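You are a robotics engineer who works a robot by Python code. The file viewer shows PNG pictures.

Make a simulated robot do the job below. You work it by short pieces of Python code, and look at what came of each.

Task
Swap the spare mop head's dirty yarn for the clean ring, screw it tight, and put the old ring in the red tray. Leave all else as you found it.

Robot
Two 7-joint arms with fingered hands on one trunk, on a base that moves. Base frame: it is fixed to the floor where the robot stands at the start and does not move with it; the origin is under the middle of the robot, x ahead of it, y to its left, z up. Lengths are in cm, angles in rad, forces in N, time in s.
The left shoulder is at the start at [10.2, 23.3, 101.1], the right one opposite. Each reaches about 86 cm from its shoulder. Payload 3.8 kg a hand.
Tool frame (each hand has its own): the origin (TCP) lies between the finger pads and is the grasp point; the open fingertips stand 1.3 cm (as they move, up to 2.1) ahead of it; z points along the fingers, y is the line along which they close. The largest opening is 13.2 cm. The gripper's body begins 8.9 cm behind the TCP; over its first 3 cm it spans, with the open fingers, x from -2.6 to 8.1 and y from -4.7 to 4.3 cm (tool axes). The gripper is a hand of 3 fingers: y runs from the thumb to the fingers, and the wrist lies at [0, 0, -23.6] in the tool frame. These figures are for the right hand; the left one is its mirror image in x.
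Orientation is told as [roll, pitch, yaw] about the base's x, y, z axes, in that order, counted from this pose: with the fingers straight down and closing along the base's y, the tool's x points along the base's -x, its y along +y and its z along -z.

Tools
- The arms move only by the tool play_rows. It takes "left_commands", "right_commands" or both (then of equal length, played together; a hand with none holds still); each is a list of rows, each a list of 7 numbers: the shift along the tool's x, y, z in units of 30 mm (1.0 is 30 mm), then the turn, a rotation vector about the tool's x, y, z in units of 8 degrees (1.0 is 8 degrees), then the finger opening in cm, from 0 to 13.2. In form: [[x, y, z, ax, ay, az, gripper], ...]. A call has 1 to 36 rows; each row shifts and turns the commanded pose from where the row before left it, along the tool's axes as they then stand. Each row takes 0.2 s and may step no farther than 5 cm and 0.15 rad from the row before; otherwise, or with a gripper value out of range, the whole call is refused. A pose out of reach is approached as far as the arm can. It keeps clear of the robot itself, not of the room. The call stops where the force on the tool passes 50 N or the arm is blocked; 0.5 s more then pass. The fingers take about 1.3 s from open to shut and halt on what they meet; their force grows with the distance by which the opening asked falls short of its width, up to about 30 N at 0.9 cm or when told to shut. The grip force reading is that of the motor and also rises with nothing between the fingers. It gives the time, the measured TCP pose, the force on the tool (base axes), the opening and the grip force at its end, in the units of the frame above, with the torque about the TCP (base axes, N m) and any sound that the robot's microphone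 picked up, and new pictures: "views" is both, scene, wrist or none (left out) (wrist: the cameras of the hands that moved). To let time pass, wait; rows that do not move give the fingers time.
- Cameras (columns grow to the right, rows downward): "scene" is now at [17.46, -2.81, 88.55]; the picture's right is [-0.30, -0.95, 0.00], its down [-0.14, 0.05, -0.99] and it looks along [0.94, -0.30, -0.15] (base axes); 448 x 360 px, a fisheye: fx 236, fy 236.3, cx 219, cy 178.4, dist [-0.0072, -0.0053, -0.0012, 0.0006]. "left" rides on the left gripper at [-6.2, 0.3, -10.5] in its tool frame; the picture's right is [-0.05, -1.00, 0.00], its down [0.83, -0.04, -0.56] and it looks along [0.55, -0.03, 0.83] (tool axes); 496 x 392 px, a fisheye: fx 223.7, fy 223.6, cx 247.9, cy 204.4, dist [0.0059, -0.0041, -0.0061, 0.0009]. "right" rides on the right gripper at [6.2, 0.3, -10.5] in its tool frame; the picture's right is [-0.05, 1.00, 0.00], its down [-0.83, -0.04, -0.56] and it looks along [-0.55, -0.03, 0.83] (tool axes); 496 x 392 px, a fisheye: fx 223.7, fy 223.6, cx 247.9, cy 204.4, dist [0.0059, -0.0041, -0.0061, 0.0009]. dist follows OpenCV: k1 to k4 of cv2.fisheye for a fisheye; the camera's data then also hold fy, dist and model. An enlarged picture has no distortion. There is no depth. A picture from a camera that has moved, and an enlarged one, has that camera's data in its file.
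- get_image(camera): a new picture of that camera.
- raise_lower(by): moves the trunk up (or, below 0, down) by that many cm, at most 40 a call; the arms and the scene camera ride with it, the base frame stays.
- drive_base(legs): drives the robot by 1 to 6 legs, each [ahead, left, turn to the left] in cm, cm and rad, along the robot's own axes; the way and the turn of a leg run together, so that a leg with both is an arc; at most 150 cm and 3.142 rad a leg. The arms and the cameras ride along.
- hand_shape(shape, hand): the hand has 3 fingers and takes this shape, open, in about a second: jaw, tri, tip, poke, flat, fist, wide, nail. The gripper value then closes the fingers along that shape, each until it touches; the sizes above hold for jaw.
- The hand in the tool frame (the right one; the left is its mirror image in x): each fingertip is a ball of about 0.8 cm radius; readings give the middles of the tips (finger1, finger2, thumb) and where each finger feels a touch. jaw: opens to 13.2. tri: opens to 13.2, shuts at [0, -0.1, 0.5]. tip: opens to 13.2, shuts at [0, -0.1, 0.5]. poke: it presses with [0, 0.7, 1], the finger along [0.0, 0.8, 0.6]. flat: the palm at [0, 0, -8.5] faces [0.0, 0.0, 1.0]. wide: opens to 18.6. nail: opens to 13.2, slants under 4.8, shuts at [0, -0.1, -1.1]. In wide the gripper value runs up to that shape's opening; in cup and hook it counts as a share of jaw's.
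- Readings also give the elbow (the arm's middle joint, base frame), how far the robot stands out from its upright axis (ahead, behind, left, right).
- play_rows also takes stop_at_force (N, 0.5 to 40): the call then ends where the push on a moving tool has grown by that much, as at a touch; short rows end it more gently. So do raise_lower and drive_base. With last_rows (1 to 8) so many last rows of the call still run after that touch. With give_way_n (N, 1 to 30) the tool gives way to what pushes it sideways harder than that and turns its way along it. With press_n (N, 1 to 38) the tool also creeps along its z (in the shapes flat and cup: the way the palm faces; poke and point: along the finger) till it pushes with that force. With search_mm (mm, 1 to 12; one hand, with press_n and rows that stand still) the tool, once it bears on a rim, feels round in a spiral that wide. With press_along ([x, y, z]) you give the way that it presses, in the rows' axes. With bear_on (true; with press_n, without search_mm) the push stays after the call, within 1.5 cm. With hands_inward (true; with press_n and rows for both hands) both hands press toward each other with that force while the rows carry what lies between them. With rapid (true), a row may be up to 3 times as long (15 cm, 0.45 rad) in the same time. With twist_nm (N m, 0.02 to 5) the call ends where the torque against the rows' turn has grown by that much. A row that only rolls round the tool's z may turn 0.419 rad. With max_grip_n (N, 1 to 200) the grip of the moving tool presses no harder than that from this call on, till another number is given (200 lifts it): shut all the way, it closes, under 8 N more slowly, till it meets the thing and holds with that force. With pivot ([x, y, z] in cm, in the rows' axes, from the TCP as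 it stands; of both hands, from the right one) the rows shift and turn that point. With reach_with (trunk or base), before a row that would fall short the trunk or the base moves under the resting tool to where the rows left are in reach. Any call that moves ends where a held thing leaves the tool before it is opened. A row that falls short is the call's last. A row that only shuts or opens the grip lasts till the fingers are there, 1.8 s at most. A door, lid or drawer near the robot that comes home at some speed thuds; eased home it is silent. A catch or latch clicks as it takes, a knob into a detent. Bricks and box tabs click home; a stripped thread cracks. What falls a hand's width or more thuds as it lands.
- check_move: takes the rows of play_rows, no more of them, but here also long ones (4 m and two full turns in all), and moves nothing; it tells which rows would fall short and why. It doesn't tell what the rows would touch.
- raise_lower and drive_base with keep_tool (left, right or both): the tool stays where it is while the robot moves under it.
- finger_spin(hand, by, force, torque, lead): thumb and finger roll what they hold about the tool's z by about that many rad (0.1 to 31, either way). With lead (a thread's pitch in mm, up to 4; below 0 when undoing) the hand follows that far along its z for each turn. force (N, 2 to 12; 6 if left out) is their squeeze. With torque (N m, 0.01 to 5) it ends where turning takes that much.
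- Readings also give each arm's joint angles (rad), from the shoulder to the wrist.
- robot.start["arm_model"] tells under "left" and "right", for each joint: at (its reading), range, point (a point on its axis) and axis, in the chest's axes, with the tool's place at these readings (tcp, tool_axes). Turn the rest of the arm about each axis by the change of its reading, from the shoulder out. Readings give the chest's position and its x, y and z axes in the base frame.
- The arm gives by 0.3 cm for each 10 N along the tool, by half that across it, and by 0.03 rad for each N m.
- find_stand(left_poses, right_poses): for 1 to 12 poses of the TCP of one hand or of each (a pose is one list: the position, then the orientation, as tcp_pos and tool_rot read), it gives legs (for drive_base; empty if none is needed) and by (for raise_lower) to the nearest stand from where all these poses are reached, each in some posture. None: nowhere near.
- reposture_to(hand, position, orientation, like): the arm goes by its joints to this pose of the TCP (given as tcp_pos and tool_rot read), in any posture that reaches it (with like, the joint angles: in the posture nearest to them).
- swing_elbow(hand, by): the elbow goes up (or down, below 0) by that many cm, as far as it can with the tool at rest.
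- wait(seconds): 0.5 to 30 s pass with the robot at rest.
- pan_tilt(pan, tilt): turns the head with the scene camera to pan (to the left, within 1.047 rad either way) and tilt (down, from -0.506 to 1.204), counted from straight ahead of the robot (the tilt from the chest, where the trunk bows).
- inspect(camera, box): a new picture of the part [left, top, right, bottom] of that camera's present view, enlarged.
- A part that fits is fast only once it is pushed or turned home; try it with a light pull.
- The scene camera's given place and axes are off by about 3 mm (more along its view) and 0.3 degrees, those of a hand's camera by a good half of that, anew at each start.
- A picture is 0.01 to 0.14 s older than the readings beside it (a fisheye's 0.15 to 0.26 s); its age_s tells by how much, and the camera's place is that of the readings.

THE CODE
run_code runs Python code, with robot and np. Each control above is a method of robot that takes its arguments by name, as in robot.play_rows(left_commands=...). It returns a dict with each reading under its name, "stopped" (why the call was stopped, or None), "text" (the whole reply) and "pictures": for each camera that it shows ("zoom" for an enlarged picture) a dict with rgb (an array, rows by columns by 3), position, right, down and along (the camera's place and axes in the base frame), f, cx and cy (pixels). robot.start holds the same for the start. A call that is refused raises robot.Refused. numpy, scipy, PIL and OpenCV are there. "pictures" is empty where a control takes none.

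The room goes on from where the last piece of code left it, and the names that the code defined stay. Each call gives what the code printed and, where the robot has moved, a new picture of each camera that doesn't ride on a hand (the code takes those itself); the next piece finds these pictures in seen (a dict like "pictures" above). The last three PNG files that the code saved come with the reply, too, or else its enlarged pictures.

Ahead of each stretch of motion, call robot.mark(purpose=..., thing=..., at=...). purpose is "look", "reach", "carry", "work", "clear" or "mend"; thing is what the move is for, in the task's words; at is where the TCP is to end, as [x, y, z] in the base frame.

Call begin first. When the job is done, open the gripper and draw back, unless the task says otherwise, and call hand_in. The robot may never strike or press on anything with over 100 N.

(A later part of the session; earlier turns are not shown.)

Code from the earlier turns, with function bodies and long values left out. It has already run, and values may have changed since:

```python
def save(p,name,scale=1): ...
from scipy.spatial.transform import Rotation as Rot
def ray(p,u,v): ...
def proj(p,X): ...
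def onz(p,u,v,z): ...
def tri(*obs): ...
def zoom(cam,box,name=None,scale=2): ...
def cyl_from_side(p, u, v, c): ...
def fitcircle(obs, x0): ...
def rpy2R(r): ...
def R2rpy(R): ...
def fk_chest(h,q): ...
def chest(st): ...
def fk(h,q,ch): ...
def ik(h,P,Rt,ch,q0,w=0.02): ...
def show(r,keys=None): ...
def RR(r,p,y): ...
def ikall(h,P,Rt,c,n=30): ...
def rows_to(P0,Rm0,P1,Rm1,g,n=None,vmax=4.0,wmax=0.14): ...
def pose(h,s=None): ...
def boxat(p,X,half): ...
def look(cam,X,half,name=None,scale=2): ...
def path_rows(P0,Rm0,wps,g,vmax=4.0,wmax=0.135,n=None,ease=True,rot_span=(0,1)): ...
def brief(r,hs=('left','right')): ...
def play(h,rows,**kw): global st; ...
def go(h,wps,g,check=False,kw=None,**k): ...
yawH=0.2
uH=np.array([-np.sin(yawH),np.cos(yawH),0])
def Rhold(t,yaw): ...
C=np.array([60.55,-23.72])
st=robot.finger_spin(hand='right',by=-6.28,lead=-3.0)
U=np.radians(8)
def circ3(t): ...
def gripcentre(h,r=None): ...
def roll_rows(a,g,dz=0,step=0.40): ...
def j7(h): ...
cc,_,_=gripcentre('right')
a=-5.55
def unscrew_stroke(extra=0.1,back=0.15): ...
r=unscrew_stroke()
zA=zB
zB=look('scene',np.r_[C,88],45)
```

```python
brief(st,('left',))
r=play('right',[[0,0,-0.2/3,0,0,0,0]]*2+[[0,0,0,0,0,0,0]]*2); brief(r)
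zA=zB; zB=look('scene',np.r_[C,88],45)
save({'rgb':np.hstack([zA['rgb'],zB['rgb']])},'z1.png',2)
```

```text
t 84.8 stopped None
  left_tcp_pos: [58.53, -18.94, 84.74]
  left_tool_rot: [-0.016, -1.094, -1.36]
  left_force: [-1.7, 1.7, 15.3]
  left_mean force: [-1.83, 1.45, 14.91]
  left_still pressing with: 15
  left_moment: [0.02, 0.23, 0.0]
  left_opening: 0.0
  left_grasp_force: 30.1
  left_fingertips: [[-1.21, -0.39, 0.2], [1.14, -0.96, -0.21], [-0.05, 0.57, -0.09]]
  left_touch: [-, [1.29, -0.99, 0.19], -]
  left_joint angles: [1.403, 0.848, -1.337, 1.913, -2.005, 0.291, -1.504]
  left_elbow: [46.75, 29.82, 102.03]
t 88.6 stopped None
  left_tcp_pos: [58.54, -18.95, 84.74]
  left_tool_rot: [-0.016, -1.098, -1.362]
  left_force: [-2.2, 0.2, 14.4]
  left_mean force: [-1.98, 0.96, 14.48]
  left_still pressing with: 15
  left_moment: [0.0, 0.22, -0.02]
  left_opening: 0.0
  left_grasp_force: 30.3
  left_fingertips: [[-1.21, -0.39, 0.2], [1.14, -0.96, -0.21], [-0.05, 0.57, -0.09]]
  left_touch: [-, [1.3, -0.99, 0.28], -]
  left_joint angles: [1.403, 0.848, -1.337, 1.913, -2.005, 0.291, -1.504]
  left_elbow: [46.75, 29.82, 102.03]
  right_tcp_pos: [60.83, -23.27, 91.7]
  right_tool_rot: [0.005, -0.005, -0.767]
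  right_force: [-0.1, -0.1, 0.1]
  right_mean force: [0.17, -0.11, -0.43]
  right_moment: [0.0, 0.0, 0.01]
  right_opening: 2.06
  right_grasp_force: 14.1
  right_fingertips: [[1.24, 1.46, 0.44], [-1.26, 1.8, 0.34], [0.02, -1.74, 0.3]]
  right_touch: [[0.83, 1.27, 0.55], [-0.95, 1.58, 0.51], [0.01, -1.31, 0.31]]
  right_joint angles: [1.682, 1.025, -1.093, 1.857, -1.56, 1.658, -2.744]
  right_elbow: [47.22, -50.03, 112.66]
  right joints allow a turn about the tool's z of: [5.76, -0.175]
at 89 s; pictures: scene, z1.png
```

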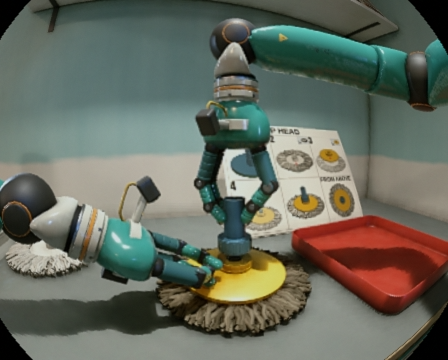

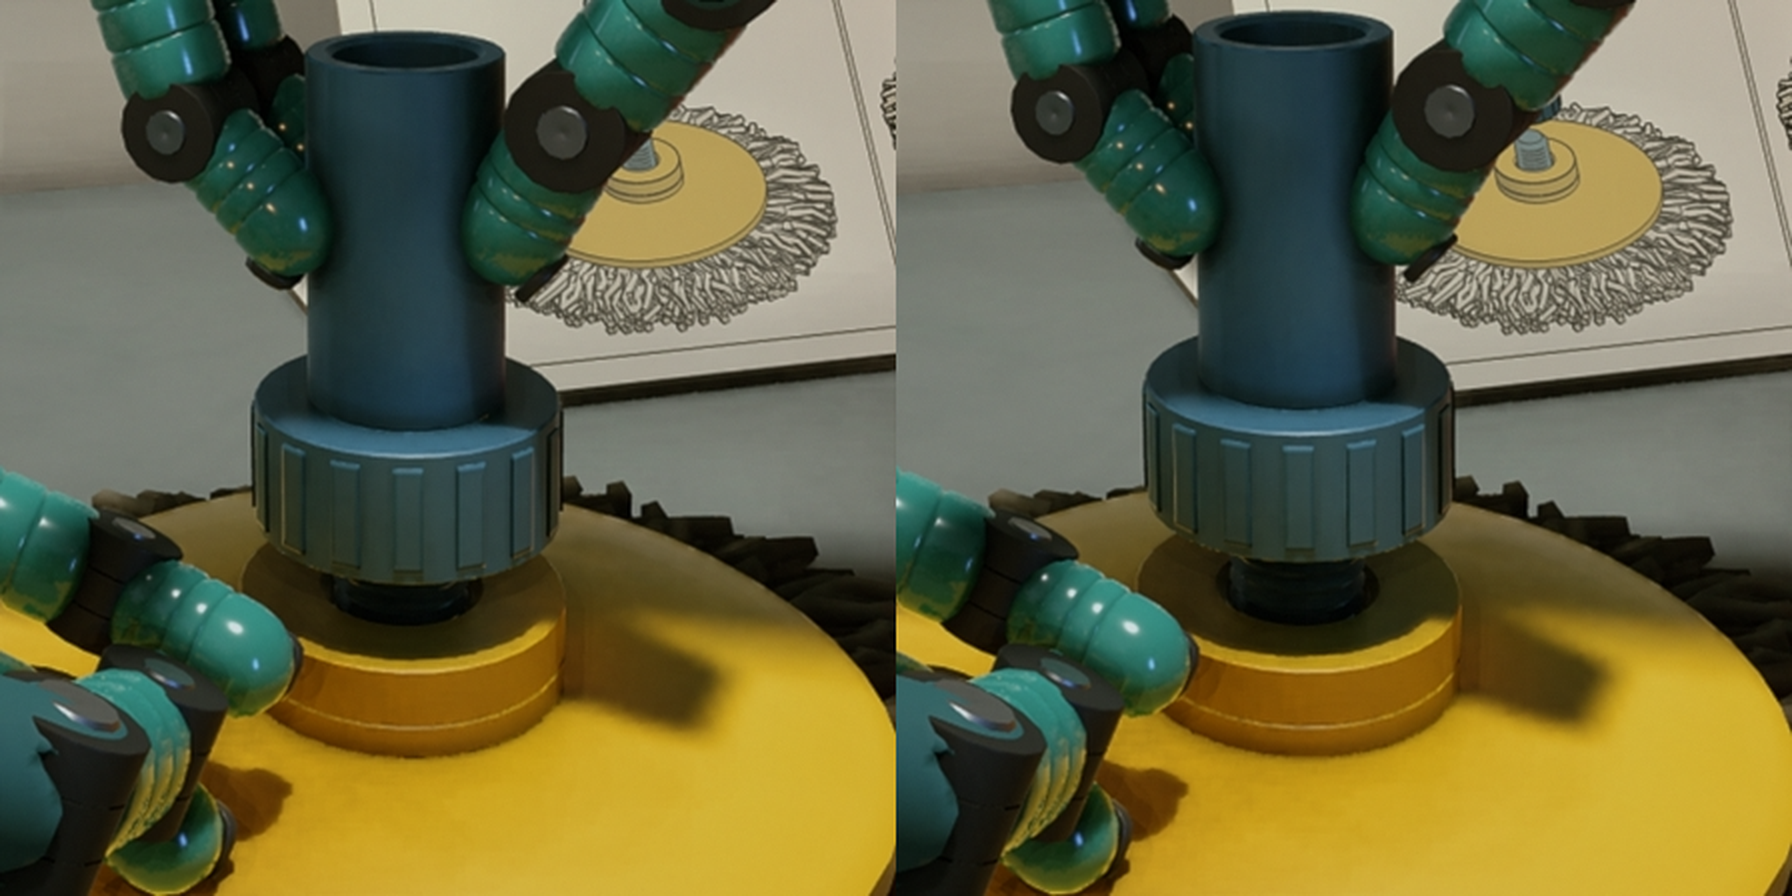

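```python
def integrate(P,Rm,rows):
    out=[]
    for r_ in rows:
        P=P+Rm@np.array(r_[:3])*3; Rm=Rm@Rot.from_rotvec(np.array(r_[3:6])*U).as_matrix(); out.append((P,Rm,r_[6]))
    return out
def handpts(h,g):
    s=1 if h=='right' else -1
    pts=[(0,y,z,2.8) for y in(-2,2) for z in(-11,-14)]+[(0,0,z,3.8) for z in(-17,-20,-23.6)]+[(s*6.5,0,-10.5,2.4)]
    w=g/2+0.8
    for sy in(-1,1): pts+=[(0,sy*w,0.5,1.5),(0,sy*(4+w*0.5),-3.8,2),(0,sy*3.8,-8,2)]
    return np.array(pts,float)
def clearance(lrows,rrows,gl=None,gr=None):
    A=integrate(*pose('left'),lrows); B=integrate(*pose('right'),rrows); out=[]
    for (P,Rm,g),(Q,Sm,k) in zip(A,B):
        a=handpts('left',gl if gl is not None else g); b=handpts('right',gr if gr is not None else max(k,3))
        pa=P+a[:,:3]@Rm.T; pb=Q+b[:,:3]@Sm.T
        out.append((np.linalg.norm(pa[:,None]-pb[None],axis=2)-a[:,3:4]-b[:,3][None]).min())
    return np.round(out,1)
def pad(rows,n,front=0):
    g0=rows[0][6]; g1=rows[-1][6]
    rows=[[0,0,0,0,0,0,g0]]*front+rows
    return rows+[[0,0,0,0,0,0,g1]]*(n-len(rows))
def both(l,r_,**kw):
    global st
    n=max(len(l),len(r_)); st=robot.play_rows(left_commands=pad(l,n),right_commands=pad(r_,n),**kw); return st
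# centre of the yellow hub from the scene picture
hub=[onz(zB,(u-896)/2,v/2,85.0) for u,v in [(1137,592),(1461,592),(1298,672),(1298,625),(1228,590),(1377,590)]]
print(np.round(hub,2))
C=np.array([60.9,-23.3])
SOCK=np.array([47.0,-33.3])
Pr,Rr=pose('right'); Pl,Rl=pose('left')
ySock=-1.45
rr=path_rows(Pr,Rr,[(Pr+[0,0,2.8],RR(0,0,-0.8)),(np.r_[(Pr[:2]+SOCK)/2,95.0],RR(0,0,-1.1)),(np.r_[SOCK,91],RR(0,0,ySock)),(np.r_[SOCK,86.4],RR(0,0,ySock))],0,vmax=3,n=15)
yL=-1.37
ll=path_rows(Pl,Rl,[(Pl+uH*1.5+[0,0,2.5],Rl),(np.r_[C,92]+uH*5,Rhold(np.radians(35),yawH)),(np.r_[C,92.5],RR(0,0,yL))],lambda t:0 if t<0.15 else 8,n=15)
print(len(ll),len(rr),clearance(ll,rr))
n=max(len(ll),len(rr)); print(robot.check_move(left_commands=pad(ll,n),right_commands=pad(rr,n))['text'])
```

```text
[[ 61.47 -20.91  85.  ]
 [ 59.91 -25.82  85.  ]
 [ 58.49 -22.48  85.  ]
 [ 59.75 -22.98  85.  ]
 [ 61.09 -22.31  85.  ]
 [ 60.37 -24.57  85.  ]]
15 15 [5.  4.8 3.2 2.8 3.5 4.8 5.7 6.8 7.2 7.6 7.3 6.2 5.1 4.5 4.3]
every row is in reach
left fingertips at the last pose, as now bent (base frame): [[60.8, -24.6, 91.5], [59.7, -22.4, 91.9], [61.5, -23.3, 91.8]]
right fingertips at the last pose, as now bent (base frame): [[48.4, -32.1, 86.2], [49.0, -34.4, 86.2], [45.4, -33.6, 86.3]]
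at 91 s; pictures: scene
```

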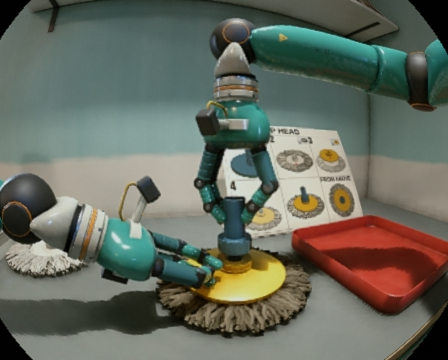

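```python
ySock=-0.8
rr=path_rows(Pr,Rr,[(Pr+[0,0,2.8],RR(0,0,ySock)),(np.r_[(Pr[:2]+SOCK)/2,95.0],RR(0,0,ySock)),(np.r_[SOCK,91],RR(0,0,ySock)),(np.r_[SOCK,86.4],RR(0,0,ySock))],0,vmax=3,n=15)
print(clearance(ll,rr), robot.check_move(left_commands=ll,right_commands=rr)['text'].split('\n')[0])
robot.mark(purpose='carry',thing='screw socket',at=[47,-33.3,85.3])
r=both(ll,rr); brief(r)
if not r['stopped']:
    r=play('right',[[0,0,0.25/3,0,0,0,0]]*8,stop_at_force=2.5); brief(r,('right',))
look('scene',np.r_[SOCK,84],60,'z1.png');
```

```text
[5.  4.8 3.5 3.5 4.3 4.5 5.1 5.1 5.1 5.4 5.4 4.8 4.4 4.2 4. ] every row is in reach
t 96.8 stopped None
  left_tcp_pos: [60.9, -23.49, 91.84]
  left_tool_rot: [0.004, 0.015, -1.37]
  left_force: [0.7, 1.0, -0.4]
  left_moment: [0.0, 0.02, 0.02]
  left_opening: 7.9
  left_grasp_force: 0.0
  left_fingertips: [[-1.31, 4.86, 0.49], [1.29, 4.83, 0.46], [0.0, -4.94, 0.45]]
  left_joint angles: [2.136, 0.227, -1.457, 1.11, -1.363, 1.494, -1.621]
  left_elbow: [50.54, 4.38, 117.54]
  right_tcp_pos: [47.15, -33.44, 86.62]
  right_tool_rot: [-0.002, 0.001, -0.796]
  right_force: [0.2, -0.6, -0.4]
  right_moment: [-0.04, 0.0, 0.03]
  right_opening: 2.06
  right_grasp_force: 14.2
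  right_fingertips: [[1.24, 1.46, 0.44], [-1.26, 1.8, 0.34], [0.02, -1.74, 0.3]]
  right_touch: [[0.83, 1.29, 0.47], [-0.96, 1.49, 0.44], [-0.04, -1.28, 0.27]]
  right_joint angles: [1.391, 1.494, -1.049, 2.426, -1.6, 1.457, -2.634]
  right_elbow: [35.86, -60.94, 113.74]
  left joints allow a turn about the tool's z of: [1.396, -5.061]
  right joints allow a turn about the tool's z of: [5.585, -0.349]
t 98.7 stopped stopped in row 7 (right hand): the force on the tool changed by as much as was asked; the commanded pose now lies on the row's line, as far along as the tool got
  right_tcp_pos: [47.04, -33.37, 85.47]
  right_tool_rot: [-0.002, 0.001, -0.796]
  right_force: [-0.3, -0.1, 0.4]
  right_moment: [0.01, 0.01, 0.03]
  right_opening: 2.07
  right_grasp_force: 13.6
  right_fingertips: [[1.24, 1.46, 0.44], [-1.26, 1.8, 0.34], [0.02, -1.74, 0.3]]
  right_touch: [[0.74, 1.31, 0.52], [-0.89, 1.47, 0.6], [-0.01, -1.28, 0.27]]
  right_joint angles: [1.365, 1.482, -1.063, 2.424, -1.639, 1.443, -2.63]
  right_elbow: [35.83, -61.12, 113.14]
  right joints allow a turn about the tool's z of: [5.585, -0.349]
  stopped in row 7 (right hand): the force on the tool changed by as much as was asked; the commanded pose now lies on the row's line, as far along as the tool got
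at 99 s; pictures: scene, z1.png
```

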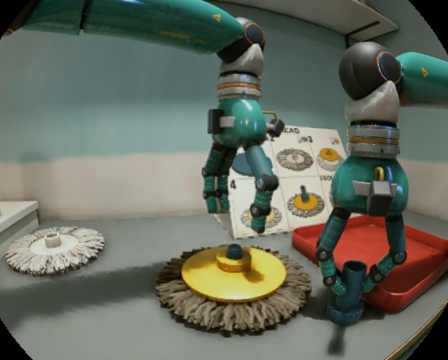

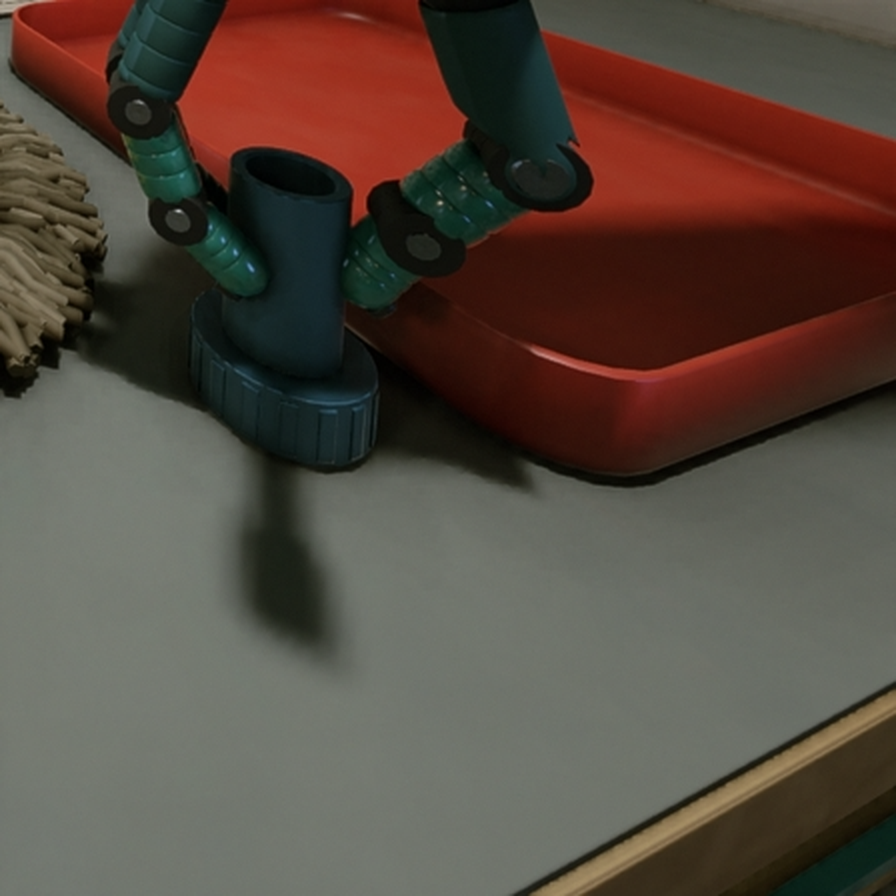

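```python
zl1=look('left',np.r_[C,85],55,'z1.png'); zs1=look('scene',np.r_[C,85],30,'z2.png')
print(proj(zl1,np.r_[C,85])*2,proj(zs1,np.r_[C,85])*2)
```

```text
[[496.02731923 532.56975333]] [[432.30625906 411.70151199]]
at 99 s; pictures: z1.png, z2.png
```

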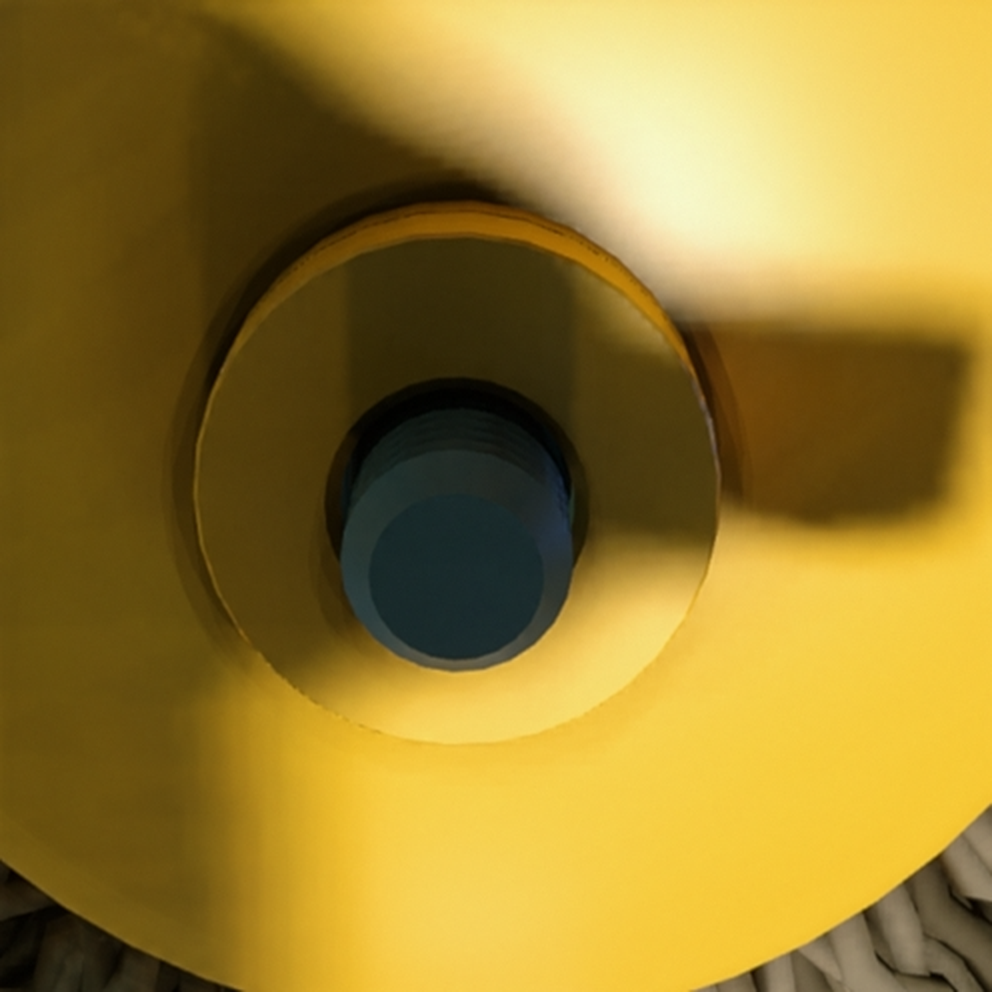

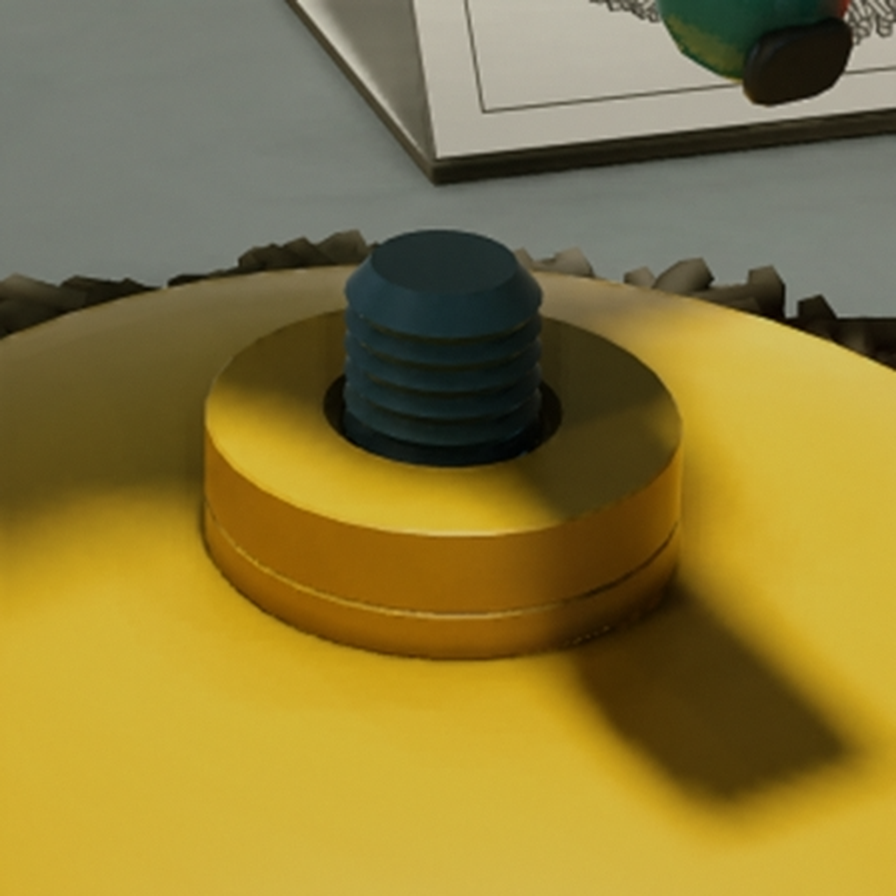

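```python
print('post top',tri((zl1,456/2,576/2),(zs1,444/2,261/2)))
def circ_fit(p,uv,z,sc=2):
    X=np.array([onz(p,u/sc,v/sc,z) for u,v in uv])[:,:2]
    A=np.c_[2*X,np.ones(len(X))]; s=np.linalg.lstsq(A,(X**2).sum(1),rcond=None)[0]; c=s[:2]; return c.round(3),round(float(np.sqrt(s[2]+c@c)),3)
for z in (84.8,85,85.2):
    print(z,circ_fit(zl1,[(197,490),(719,490),(458,238),(458,744),(275,310),(640,310),(275,672),(640,670)],z),circ_fit(zs1,[(205,415),(682,420),(444,535),(300,505),(590,508),(300,322),(600,327)],z),circ_fit(zs1,[(323,408),(563,412),(444,465),(360,448),(528,450)],z))
```

```text
post top (array([ 61.25849137, -23.47441875,  86.594763  ]), [np.float64(0.0863446909476199), np.float64(0.08634469094761875)])
84.8 (array([ 61.308, -23.343]), 2.563) (array([ 61.33 , -23.614]), 2.638) (array([ 61.384, -23.604]), 1.333)
85 (array([ 61.322, -23.414]), 2.534) (array([ 60.974, -23.471]), 2.606) (array([ 61.027, -23.461]), 1.317)
85.2 (array([ 61.336, -23.485]), 2.504) (array([ 60.618, -23.329]), 2.574) (array([ 60.67 , -23.319]), 1.301)
at 99 s; pictures: none, as the robot has not moved
```

```python
C=np.array([61.12,-23.42]); SOCK=gripcentre('right')[2][:2]; print(SOCK)
Pr,Rr=pose('right'); Pl,Rl=pose('left')
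robot.mark(purpose='clear',thing='screw socket',at=[47,-33.4,94])
r=play('right',[[0,0,0,0,0,0,5.5]])
rr=path_rows(Pr,Rr,[(Pr+[0,0,4],Rr),(Pr+[0.5,-3,8.5],Rr)],5.5,n=6)
ll=path_rows(Pl,Rl,[(np.r_[C,84.95],RR(0,0,yL))],7.5,n=6)
print(clearance(ll,rr))
robot.mark(purpose='reach',thing='yellow disc',at=[C[0],C[1],84.95])
r=both(ll,rr); brief(r,('left',))
r=play('left',[[0,0,0,0,0,0,0]],max_grip_n=18); brief(r,('left',)); print(gripcentre('left'))
look('scene',np.r_[C,85],40,'z1.png'); zl2=look('left',np.r_[C,85],80,'z2.png')
```

```text
[ 47.31309046 -33.39275402]
[3.3 1.9 2.5 4.8 6.1 6.6]
t 101.7 stopped None
  left_tcp_pos: [61.23, -23.3, 84.73]
  left_tool_rot: [0.003, -0.001, -1.366]
  left_force: [0.1, 0.3, -0.9]
  left_moment: [0.0, 0.01, 0.01]
  left_opening: 7.4
  left_grasp_force: 0.0
  left_fingertips: [[-1.14, 4.46, 0.55], [1.17, 4.43, 0.46], [0.0, -4.59, 0.39]]
  left_joint angles: [2.026, 0.199, -1.515, 1.105, -1.436, 1.384, -1.623]
  left_elbow: [50.72, 4.05, 113.71]
  left joints allow a turn about the tool's z of: [1.396, -4.712]
t 103.4 stopped None
  left_tcp_pos: [61.24, -23.3, 84.77]
  left_tool_rot: [0.003, -0.001, -1.366]
  left_force: [0.1, -0.5, 0.2]
  left_mean force: [0.06, -0.13, 0.29]
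  left_moment: [-0.03, -0.02, 0.01]
  left_opening: 4.63
  left_grasp_force: 17.5
  left_fingertips: [[-1.17, 2.89, 0.48], [1.23, 2.85, 0.54], [-0.03, -3.52, 0.41]]
  left_touch: [[-0.97, 2.24, 0.47], [0.86, 2.29, 0.85], [-0.12, -2.75, 0.37]]
  left_joint angles: [2.028, 0.199, -1.515, 1.107, -1.436, 1.384, -1.623]
  left_elbow: [51.0, 3.99, 113.79]
  left joints allow a turn about the tool's z of: [1.396, -4.712]
(array([-0.0213682, -0.212092 ]), np.float64(3.3079192576979604), array([ 61.03668687, -23.36405475,  84.76938509]))
at 103 s; pictures: scene, z1.png, z2.png
```

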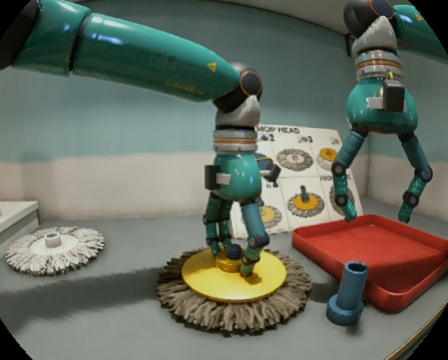

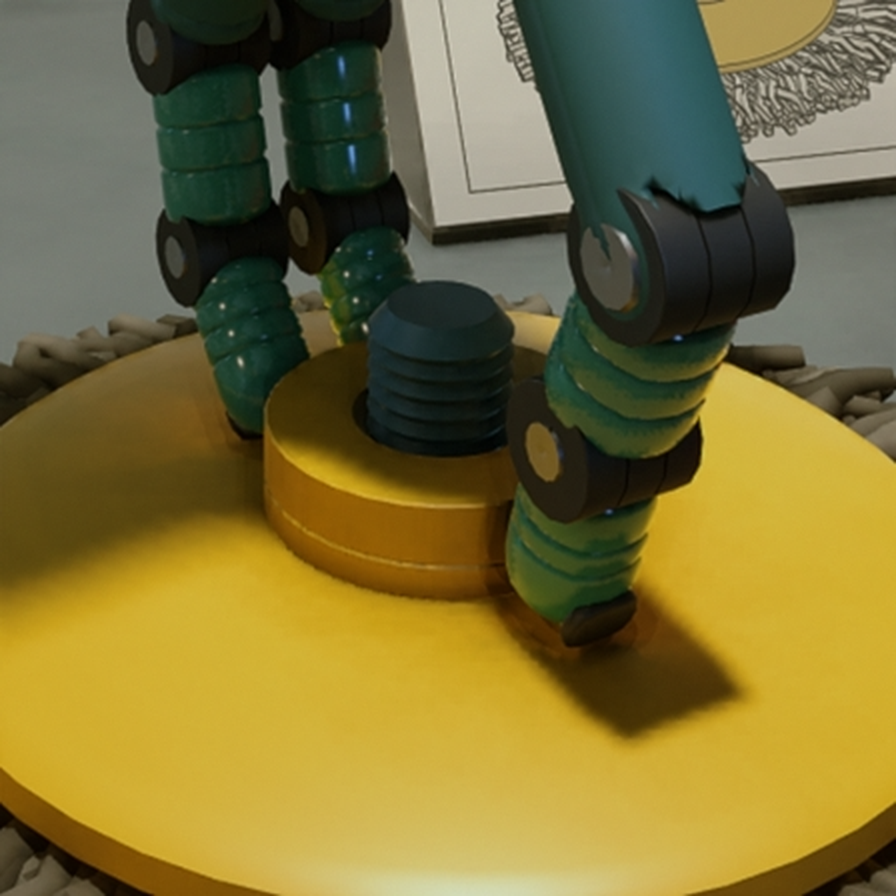

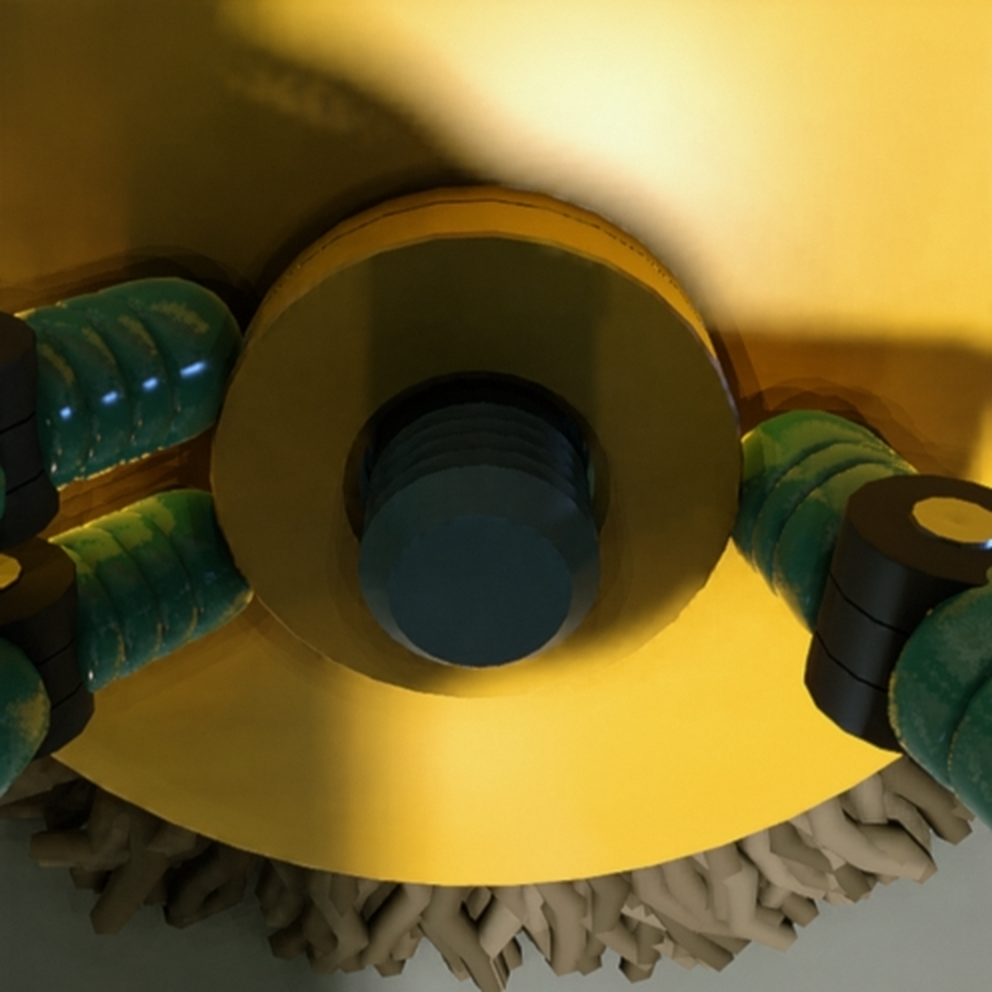

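```python
print(circ_fit(zl2,[(211,470),(742,470),(480,237),(480,697),(290,305),(660,300),(280,622),(665,628)],84.9))
Pr,Rr=pose('right'); Pl,Rl=pose('left')
DISC=np.array([53.5,4.0])
robot.mark(purpose='carry',thing='yellow disc',at=[53.5,4,82.5])
r=play('left',[[0,0,-d/3,0,0,0,0] for d in (0.4,0.8,1.2,1.6,1.6,1.0)]); brief(r,('left',))
look('scene',np.r_[C,85],60,'z1.png');
```

```text
(array([ 61.301, -23.488]), 2.53)
t 105.0 stopped None
  left_tcp_pos: [61.17, -23.38, 91.71]
  left_tool_rot: [0.002, -0.001, -1.366]
  left_force: [0.4, 0.4, -0.3]
  left_moment: [0.01, -0.02, -0.01]
  left_opening: 4.42
  left_grasp_force: 18.0
  left_fingertips: [[-1.19, 2.83, 0.55], [1.17, 2.71, 0.54], [0.05, -3.32, 0.41]]
  left_touch: [[-1.0, 2.27, 0.51], [1.01, 2.2, 0.51], [-0.12, -2.68, 0.45]]
  left_joint angles: [2.121, 0.237, -1.449, 1.121, -1.375, 1.48, -1.623]
  left_elbow: [50.55, 4.59, 117.05]
  left joints allow a turn about the tool's z of: [1.396, -5.236]
at 105 s; pictures: scene, z1.png
```

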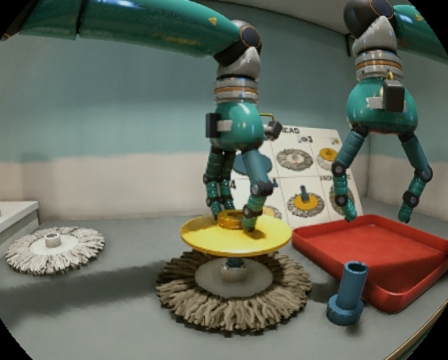

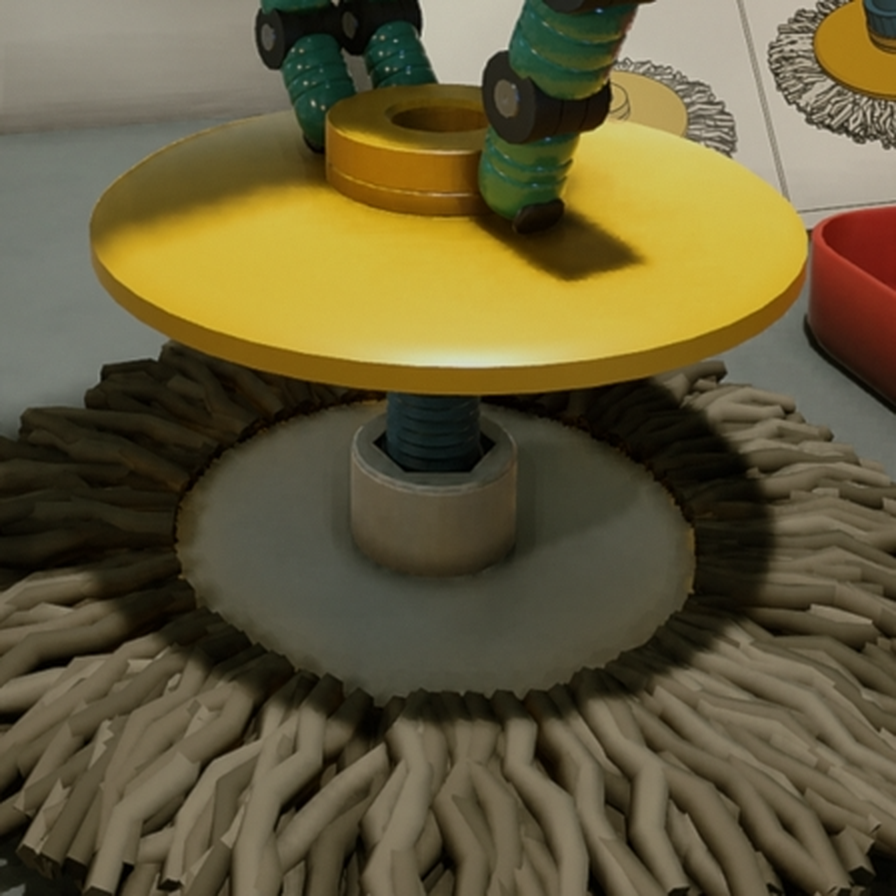

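```python
Pr,Rr=pose('right'); Pl,Rl=pose('left')
C=np.array([61.0,-23.38]); yR=-2.2
ll=path_rows(Pl,Rl,[(np.r_[(C+DISC)/2,91.2],Rl),(np.r_[DISC+[0.3,-1.2],86.8],Rl),(np.r_[DISC,83.6],Rl)],0,vmax=3.2,n=13)
rr=pad(path_rows(Pr,Rr,[(np.r_[C+[-5,-5],94],RR(0,0,-1.6)),(np.r_[C,91.5],RR(0,0,yR))],6.5,n=12),13,front=1)
print(len(ll),len(rr),clearance(ll,rr,gl=5)); n=max(len(ll),len(rr))
t=robot.check_move(left_commands=pad(ll,n),right_commands=pad(rr,n))['text']; print(t)
if t.startswith('every') and clearance(ll,rr,gl=5).min()>2:
    r=both(ll,rr); brief(r)
    if not r['stopped']:
        r=play('left',[[0,0,0.25/3,0,0,0,0]]*8,stop_at_force=2.5); brief(r,('left',))
    zr1=look('right',np.r_[C,84.5],45,'z1.png'); zs1=look('scene',np.r_[C,84],28,'z2.png')
```

```text
13 13 [ 5.8  6.7  6.1  6.6  6.7  5.7  6.   7.5  9.6 11.7 13.5 13.4 13.2]
every row is in reach
left fingertips at the last pose, as now bent (base frame): [[56.5, 3.4, 83.0], [55.9, 5.8, 83.0], [50.3, 3.4, 83.1]]
right fingertips at the last pose, as now bent (base frame): [[64.4, -24.5, 90.8], [63.0, -26.5, 90.8], [58.0, -21.3, 90.9]]
t 108.1 stopped None
  left_tcp_pos: [53.58, 4.17, 83.51]
  left_tool_rot: [0.002, -0.001, -1.366]
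  left_force: [0.4, -0.2, -1.0]
  left_moment: [0.02, -0.01, 0.02]
  left_opening: 4.42
  left_grasp_force: 18.0
  left_fingertips: [[-1.19, 2.83, 0.55], [1.17, 2.71, 0.54], [0.05, -3.32, 0.41]]
  left_touch: [[-0.97, 2.35, 0.54], [0.99, 2.17, 0.55], [-0.13, -2.73, 0.49]]
  left_joint angles: [1.855, 1.077, -1.569, 2.128, -1.613, 1.278, -1.485]
  left_elbow: [47.09, 31.84, 116.0]
  right_tcp_pos: [61.04, -23.46, 91.41]
  right_tool_rot: [0.003, -0.002, -2.201]
  right_force: [-0.2, 0.1, 0.3]
  right_moment: [0.0, 0.01, -0.01]
  right_opening: 6.41
  right_grasp_force: 0.0
  right_fingertips: [[1.23, 3.98, 0.56], [-1.17, 4.01, 0.49], [0.05, -4.1, 0.49]]
  right_joint angles: [1.705, 1.035, -1.122, 1.859, -1.546, 1.642, -1.309]
  right_elbow: [47.3, -49.76, 112.97]
  left joints allow a turn about the tool's z of: [1.396, -4.363]
  right joints allow a turn about the tool's z of: [4.189, -1.571]
t 109.7 stopped stopped in row 6 (left hand): the force on the tool changed by as much as was asked; the commanded pose now lies on the row's line, as far along as the tool got
  left_tcp_pos: [53.53, 4.04, 82.68]
  left_tool_rot: [0.005, 0.0, -1.366]
  left_force: [0.4, 0.0, 0.8]
  left_moment: [0.01, -0.07, 0.03]
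  left_opening: 4.42
  left_grasp_force: 18.0
  left_fingertips: [[-1.19, 2.83, 0.55], [1.17, 2.71, 0.54], [0.05, -3.32, 0.41]]
  left_touch: [[-1.0, 2.25, 0.48], [1.0, 2.19, 0.6], [-0.03, -2.71, 0.42]]
  left_joint angles: [1.838, 1.065, -1.578, 2.122, -1.639, 1.269, -1.477]
  left_elbow: [47.38, 31.9, 115.27]
  left joints allow a turn about the tool's z of: [1.396, -4.363]
  stopped in row 6 (left hand): the force on the tool changed by as much as was asked; the commanded pose now lies on the row's line, as far along as the tool got
at 110 s; pictures: scene, z1.png, z2.png
```

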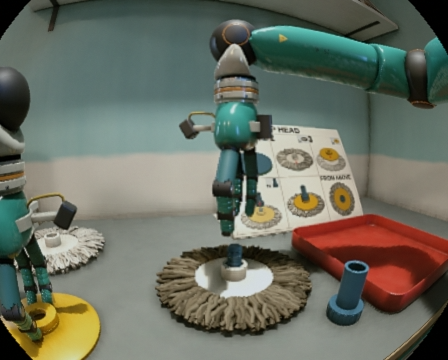

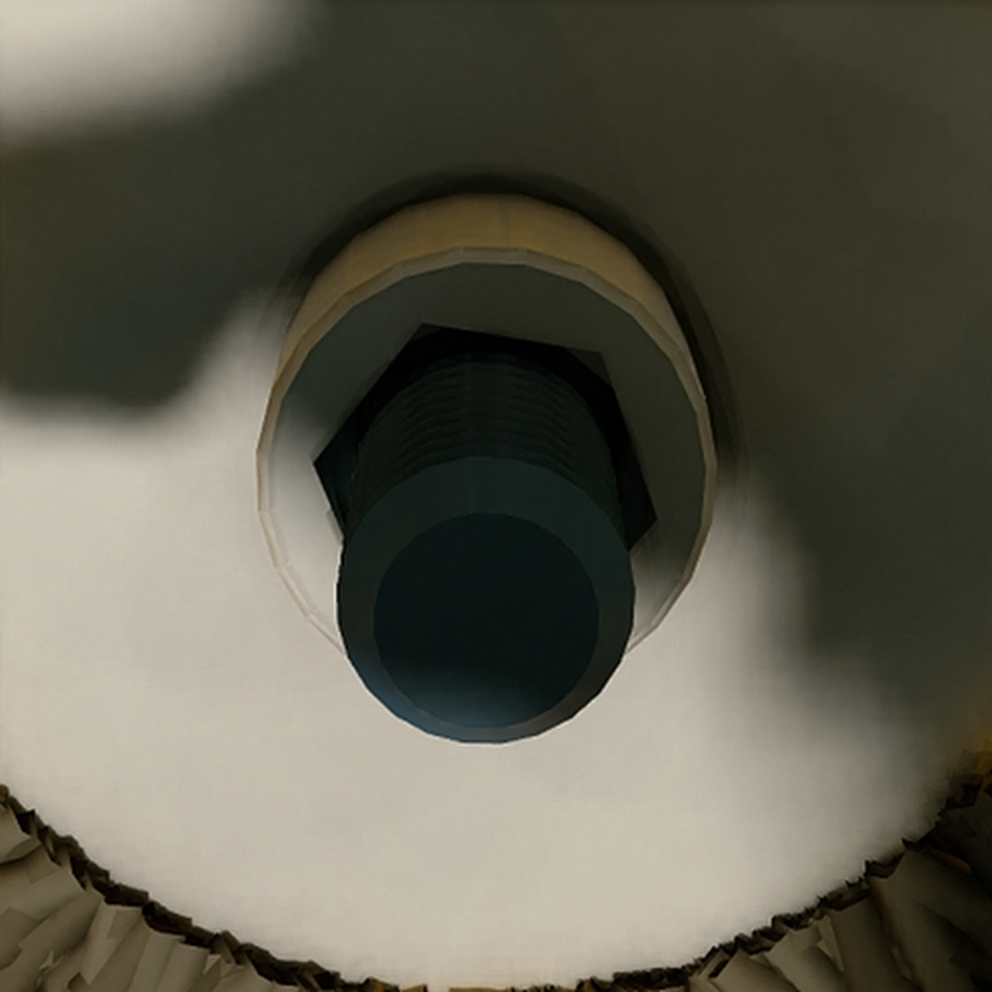

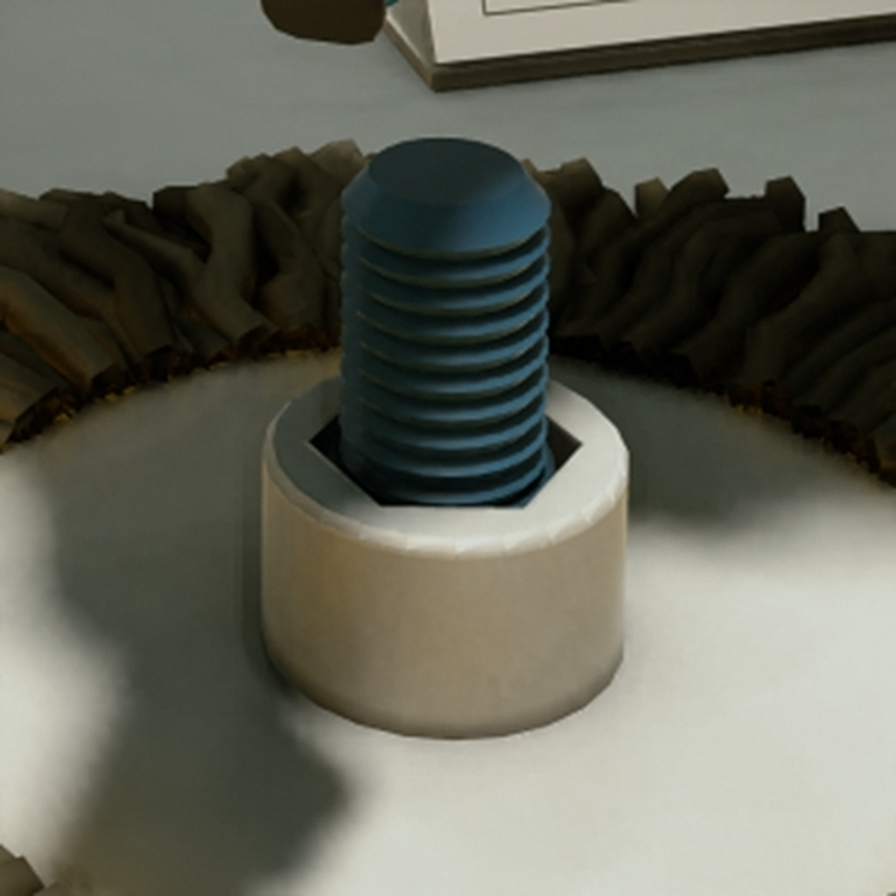

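```python
DISCW=gripcentre('left')[2]; print('disc',DISCW)
print('post top',tri((zr1,486/2,620/2),(zs1,446/2,173/2)))
def hexang(p,uv,z,sc=2):
    X=np.array([onz(p,u/sc,v/sc,z) for u,v in uv])[:,:2]; c,rad=circ_fit(p,uv,z,sc)
    a=np.arctan2(*(X-c).T[::-1]); m=np.angle(np.exp(6j*a).mean())/6
    return c,rad,round(np.degrees(m),1),np.round(np.degrees(a)%60,1)
for z in (83.6,83.8,84.0):
    print(z,hexang(zr1,[(313,461),(422,323),(602,352),(657,516)],z),hexang(zs1,[(308,442),(380,506),(524,508),(583,443)],z))
cp=tri((zr1,486/2,620/2),(zs1,446/2,173/2))[0]
for n,(u,v) in dict(tl=(262,462),tr=(630,462),bl=(262,632),br=(625,640)).items(): print(n,cyl_from_side(zs1,u/2,v/2,cp))
```

```text
disc [53.40359446  3.85125652 82.67918925]
post top (array([ 60.97238431, -23.36883002,  86.63804319]), [np.float64(0.10741433375557323), np.float64(0.10741433375557453)])
83.6 (array([ 60.995, -23.303]), 1.448, np.float64(11.8), array([11.4, 12. , 11.5, 12.4])) (array([ 61.102, -23.559]), 1.441, np.float64(11.6), array([12.1, 11. , 11.5, 11.9]))
83.8 (array([ 61.035, -23.252]), 1.433, np.float64(11.8), array([11.4, 12.1, 11.5, 12.4])) (array([ 60.771, -23.426]), 1.425, np.float64(11.6), array([12.1, 11. , 11.5, 11.9]))
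84.0 (array([ 61.074, -23.201]), 1.417, np.float64(11.8), array([11.4, 12.1, 11.5, 12.4])) (array([ 60.441, -23.293]), 1.409, np.float64(11.6), array([12.1, 11. , 11.5, 11.9]))
tl (np.float64(1.79), np.float64(83.47))
tr (np.float64(2.04), np.float64(83.64))
bl (np.float64(1.78), np.float64(81.54))
br (np.float64(2.02), np.float64(81.64))
at 110 s; pictures: none, as the robot has not moved
```

```python
C=np.array([60.98,-23.36]); CL=np.array([77.1,10.2])
Pr,Rr=pose('right'); Pl,Rl=pose('left')
robot.mark(purpose='clear',thing='yellow disc',at=[53.5,4,88])
r=play('left',[[0,0,0,0,0,0,6.5]])
ll=path_rows(Pl,Rl,[(Pl+[0.3,0,4],Rl),(np.r_[(Pl[:2]+CL)/2,90.5],RR(0,0,-1.2)),(np.r_[CL,90],RR(0,0,-1.0))],6.5,vmax=3.5,n=11)
rr=path_rows(Pr,Rr,[(np.r_[C,83.25],RR(0,0,yR))],6.0,n=7)
n=max(len(ll),len(rr)); t=robot.check_move(left_commands=pad(ll,n),right_commands=pad(rr,n))['text']; print(t)
if t.startswith('every'):
    robot.mark(purpose='reach',thing='old yarn ring (right hand), clean ring (left hand)',at=[C[0],C[1],83.25])
    r=both(ll,rr); brief(r)
    r=play('right',[[0,0,0,0,0,0,0]],max_grip_n=20); brief(r,('right',)); print(gripcentre('right'))
    look('scene',np.r_[C,84],40,'z1.png'); zl3=look('left',np.r_[CL,83.5],45,'z2.png')
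    zt=zoom('scene',[285,195,448,330],'z3.png')
```

```text
every row is in reach
left fingertips at the last pose, as now bent (base frame): [[81.1, 11.3, 89.3], [79.9, 13.4, 89.3], [73.6, 7.9, 89.4]]
right fingertips at the last pose, as now bent (base frame): [[64.8, -24.7, 82.7], [63.4, -26.6, 82.7], [57.6, -20.9, 82.8]]
t 113.7 stopped None
  left_tcp_pos: [77.17, 10.24, 89.87]
  left_tool_rot: [-0.004, 0.007, -1.004]
  left_force: [-0.8, 0.4, 0.2]
  left_moment: [0.01, 0.03, -0.03]
  left_opening: 6.51
  left_grasp_force: 0.0
  left_fingertips: [[-1.13, 4.0, 0.51], [1.14, 4.05, 0.47], [0.03, -4.18, 0.36]]
  left_joint angles: [1.92, 0.815, -1.484, 0.997, -1.388, 1.489, -1.988]
  left_elbow: [51.06, 24.12, 115.67]
  right_tcp_pos: [60.9, -23.17, 83.23]
  right_tool_rot: [0.003, -0.002, -2.2]
  right_force: [-0.2, -0.8, 0.7]
  right_moment: [-0.02, 0.0, 0.0]
  right_opening: 6.02
  right_grasp_force: 0.1
  right_fingertips: [[1.17, 3.79, 0.53], [-1.14, 3.91, 0.48], [-0.04, -3.86, 0.43]]
  right_joint angles: [1.578, 0.984, -1.194, 1.838, -1.695, 1.522, -1.318]
  right_elbow: [47.39, -49.49, 108.68]
  left joints allow a turn about the tool's z of: [0.873, -5.061]
  right joints allow a turn about the tool's z of: [4.363, -1.571]
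t 115.7 stopped None
  right_tcp_pos: [60.88, -23.17, 83.2]
  right_tool_rot: [0.003, -0.002, -2.2]
  right_force: [0.1, -0.1, 0.4]
  right_mean force: [-0.05, -0.04, 0.23]
  right_moment: [-0.03, -0.01, 0.03]
  right_opening: 3.12
  right_grasp_force: 19.6
  right_fingertips: [[1.17, 2.3, 0.45], [-1.15, 2.37, 0.5], [-0.03, -2.32, 0.29]]
  right_touch: [[0.91, 1.8, 0.49], [-0.88, 1.95, 0.48], [-0.09, -1.71, 0.43]]
  right_joint angles: [1.576, 0.984, -1.194, 1.838, -1.696, 1.522, -1.318]
  right_elbow: [47.05, -49.78, 108.59]
  right joints allow a turn about the tool's z of: [4.363, -1.571]
(array([-0.05584953,  0.15255832]), np.float64(2.4726934395565294), array([ 60.97047539, -23.30493365,  83.20056937]))
at 116 s; pictures: scene, z1.png, z2.png, z3.png
```

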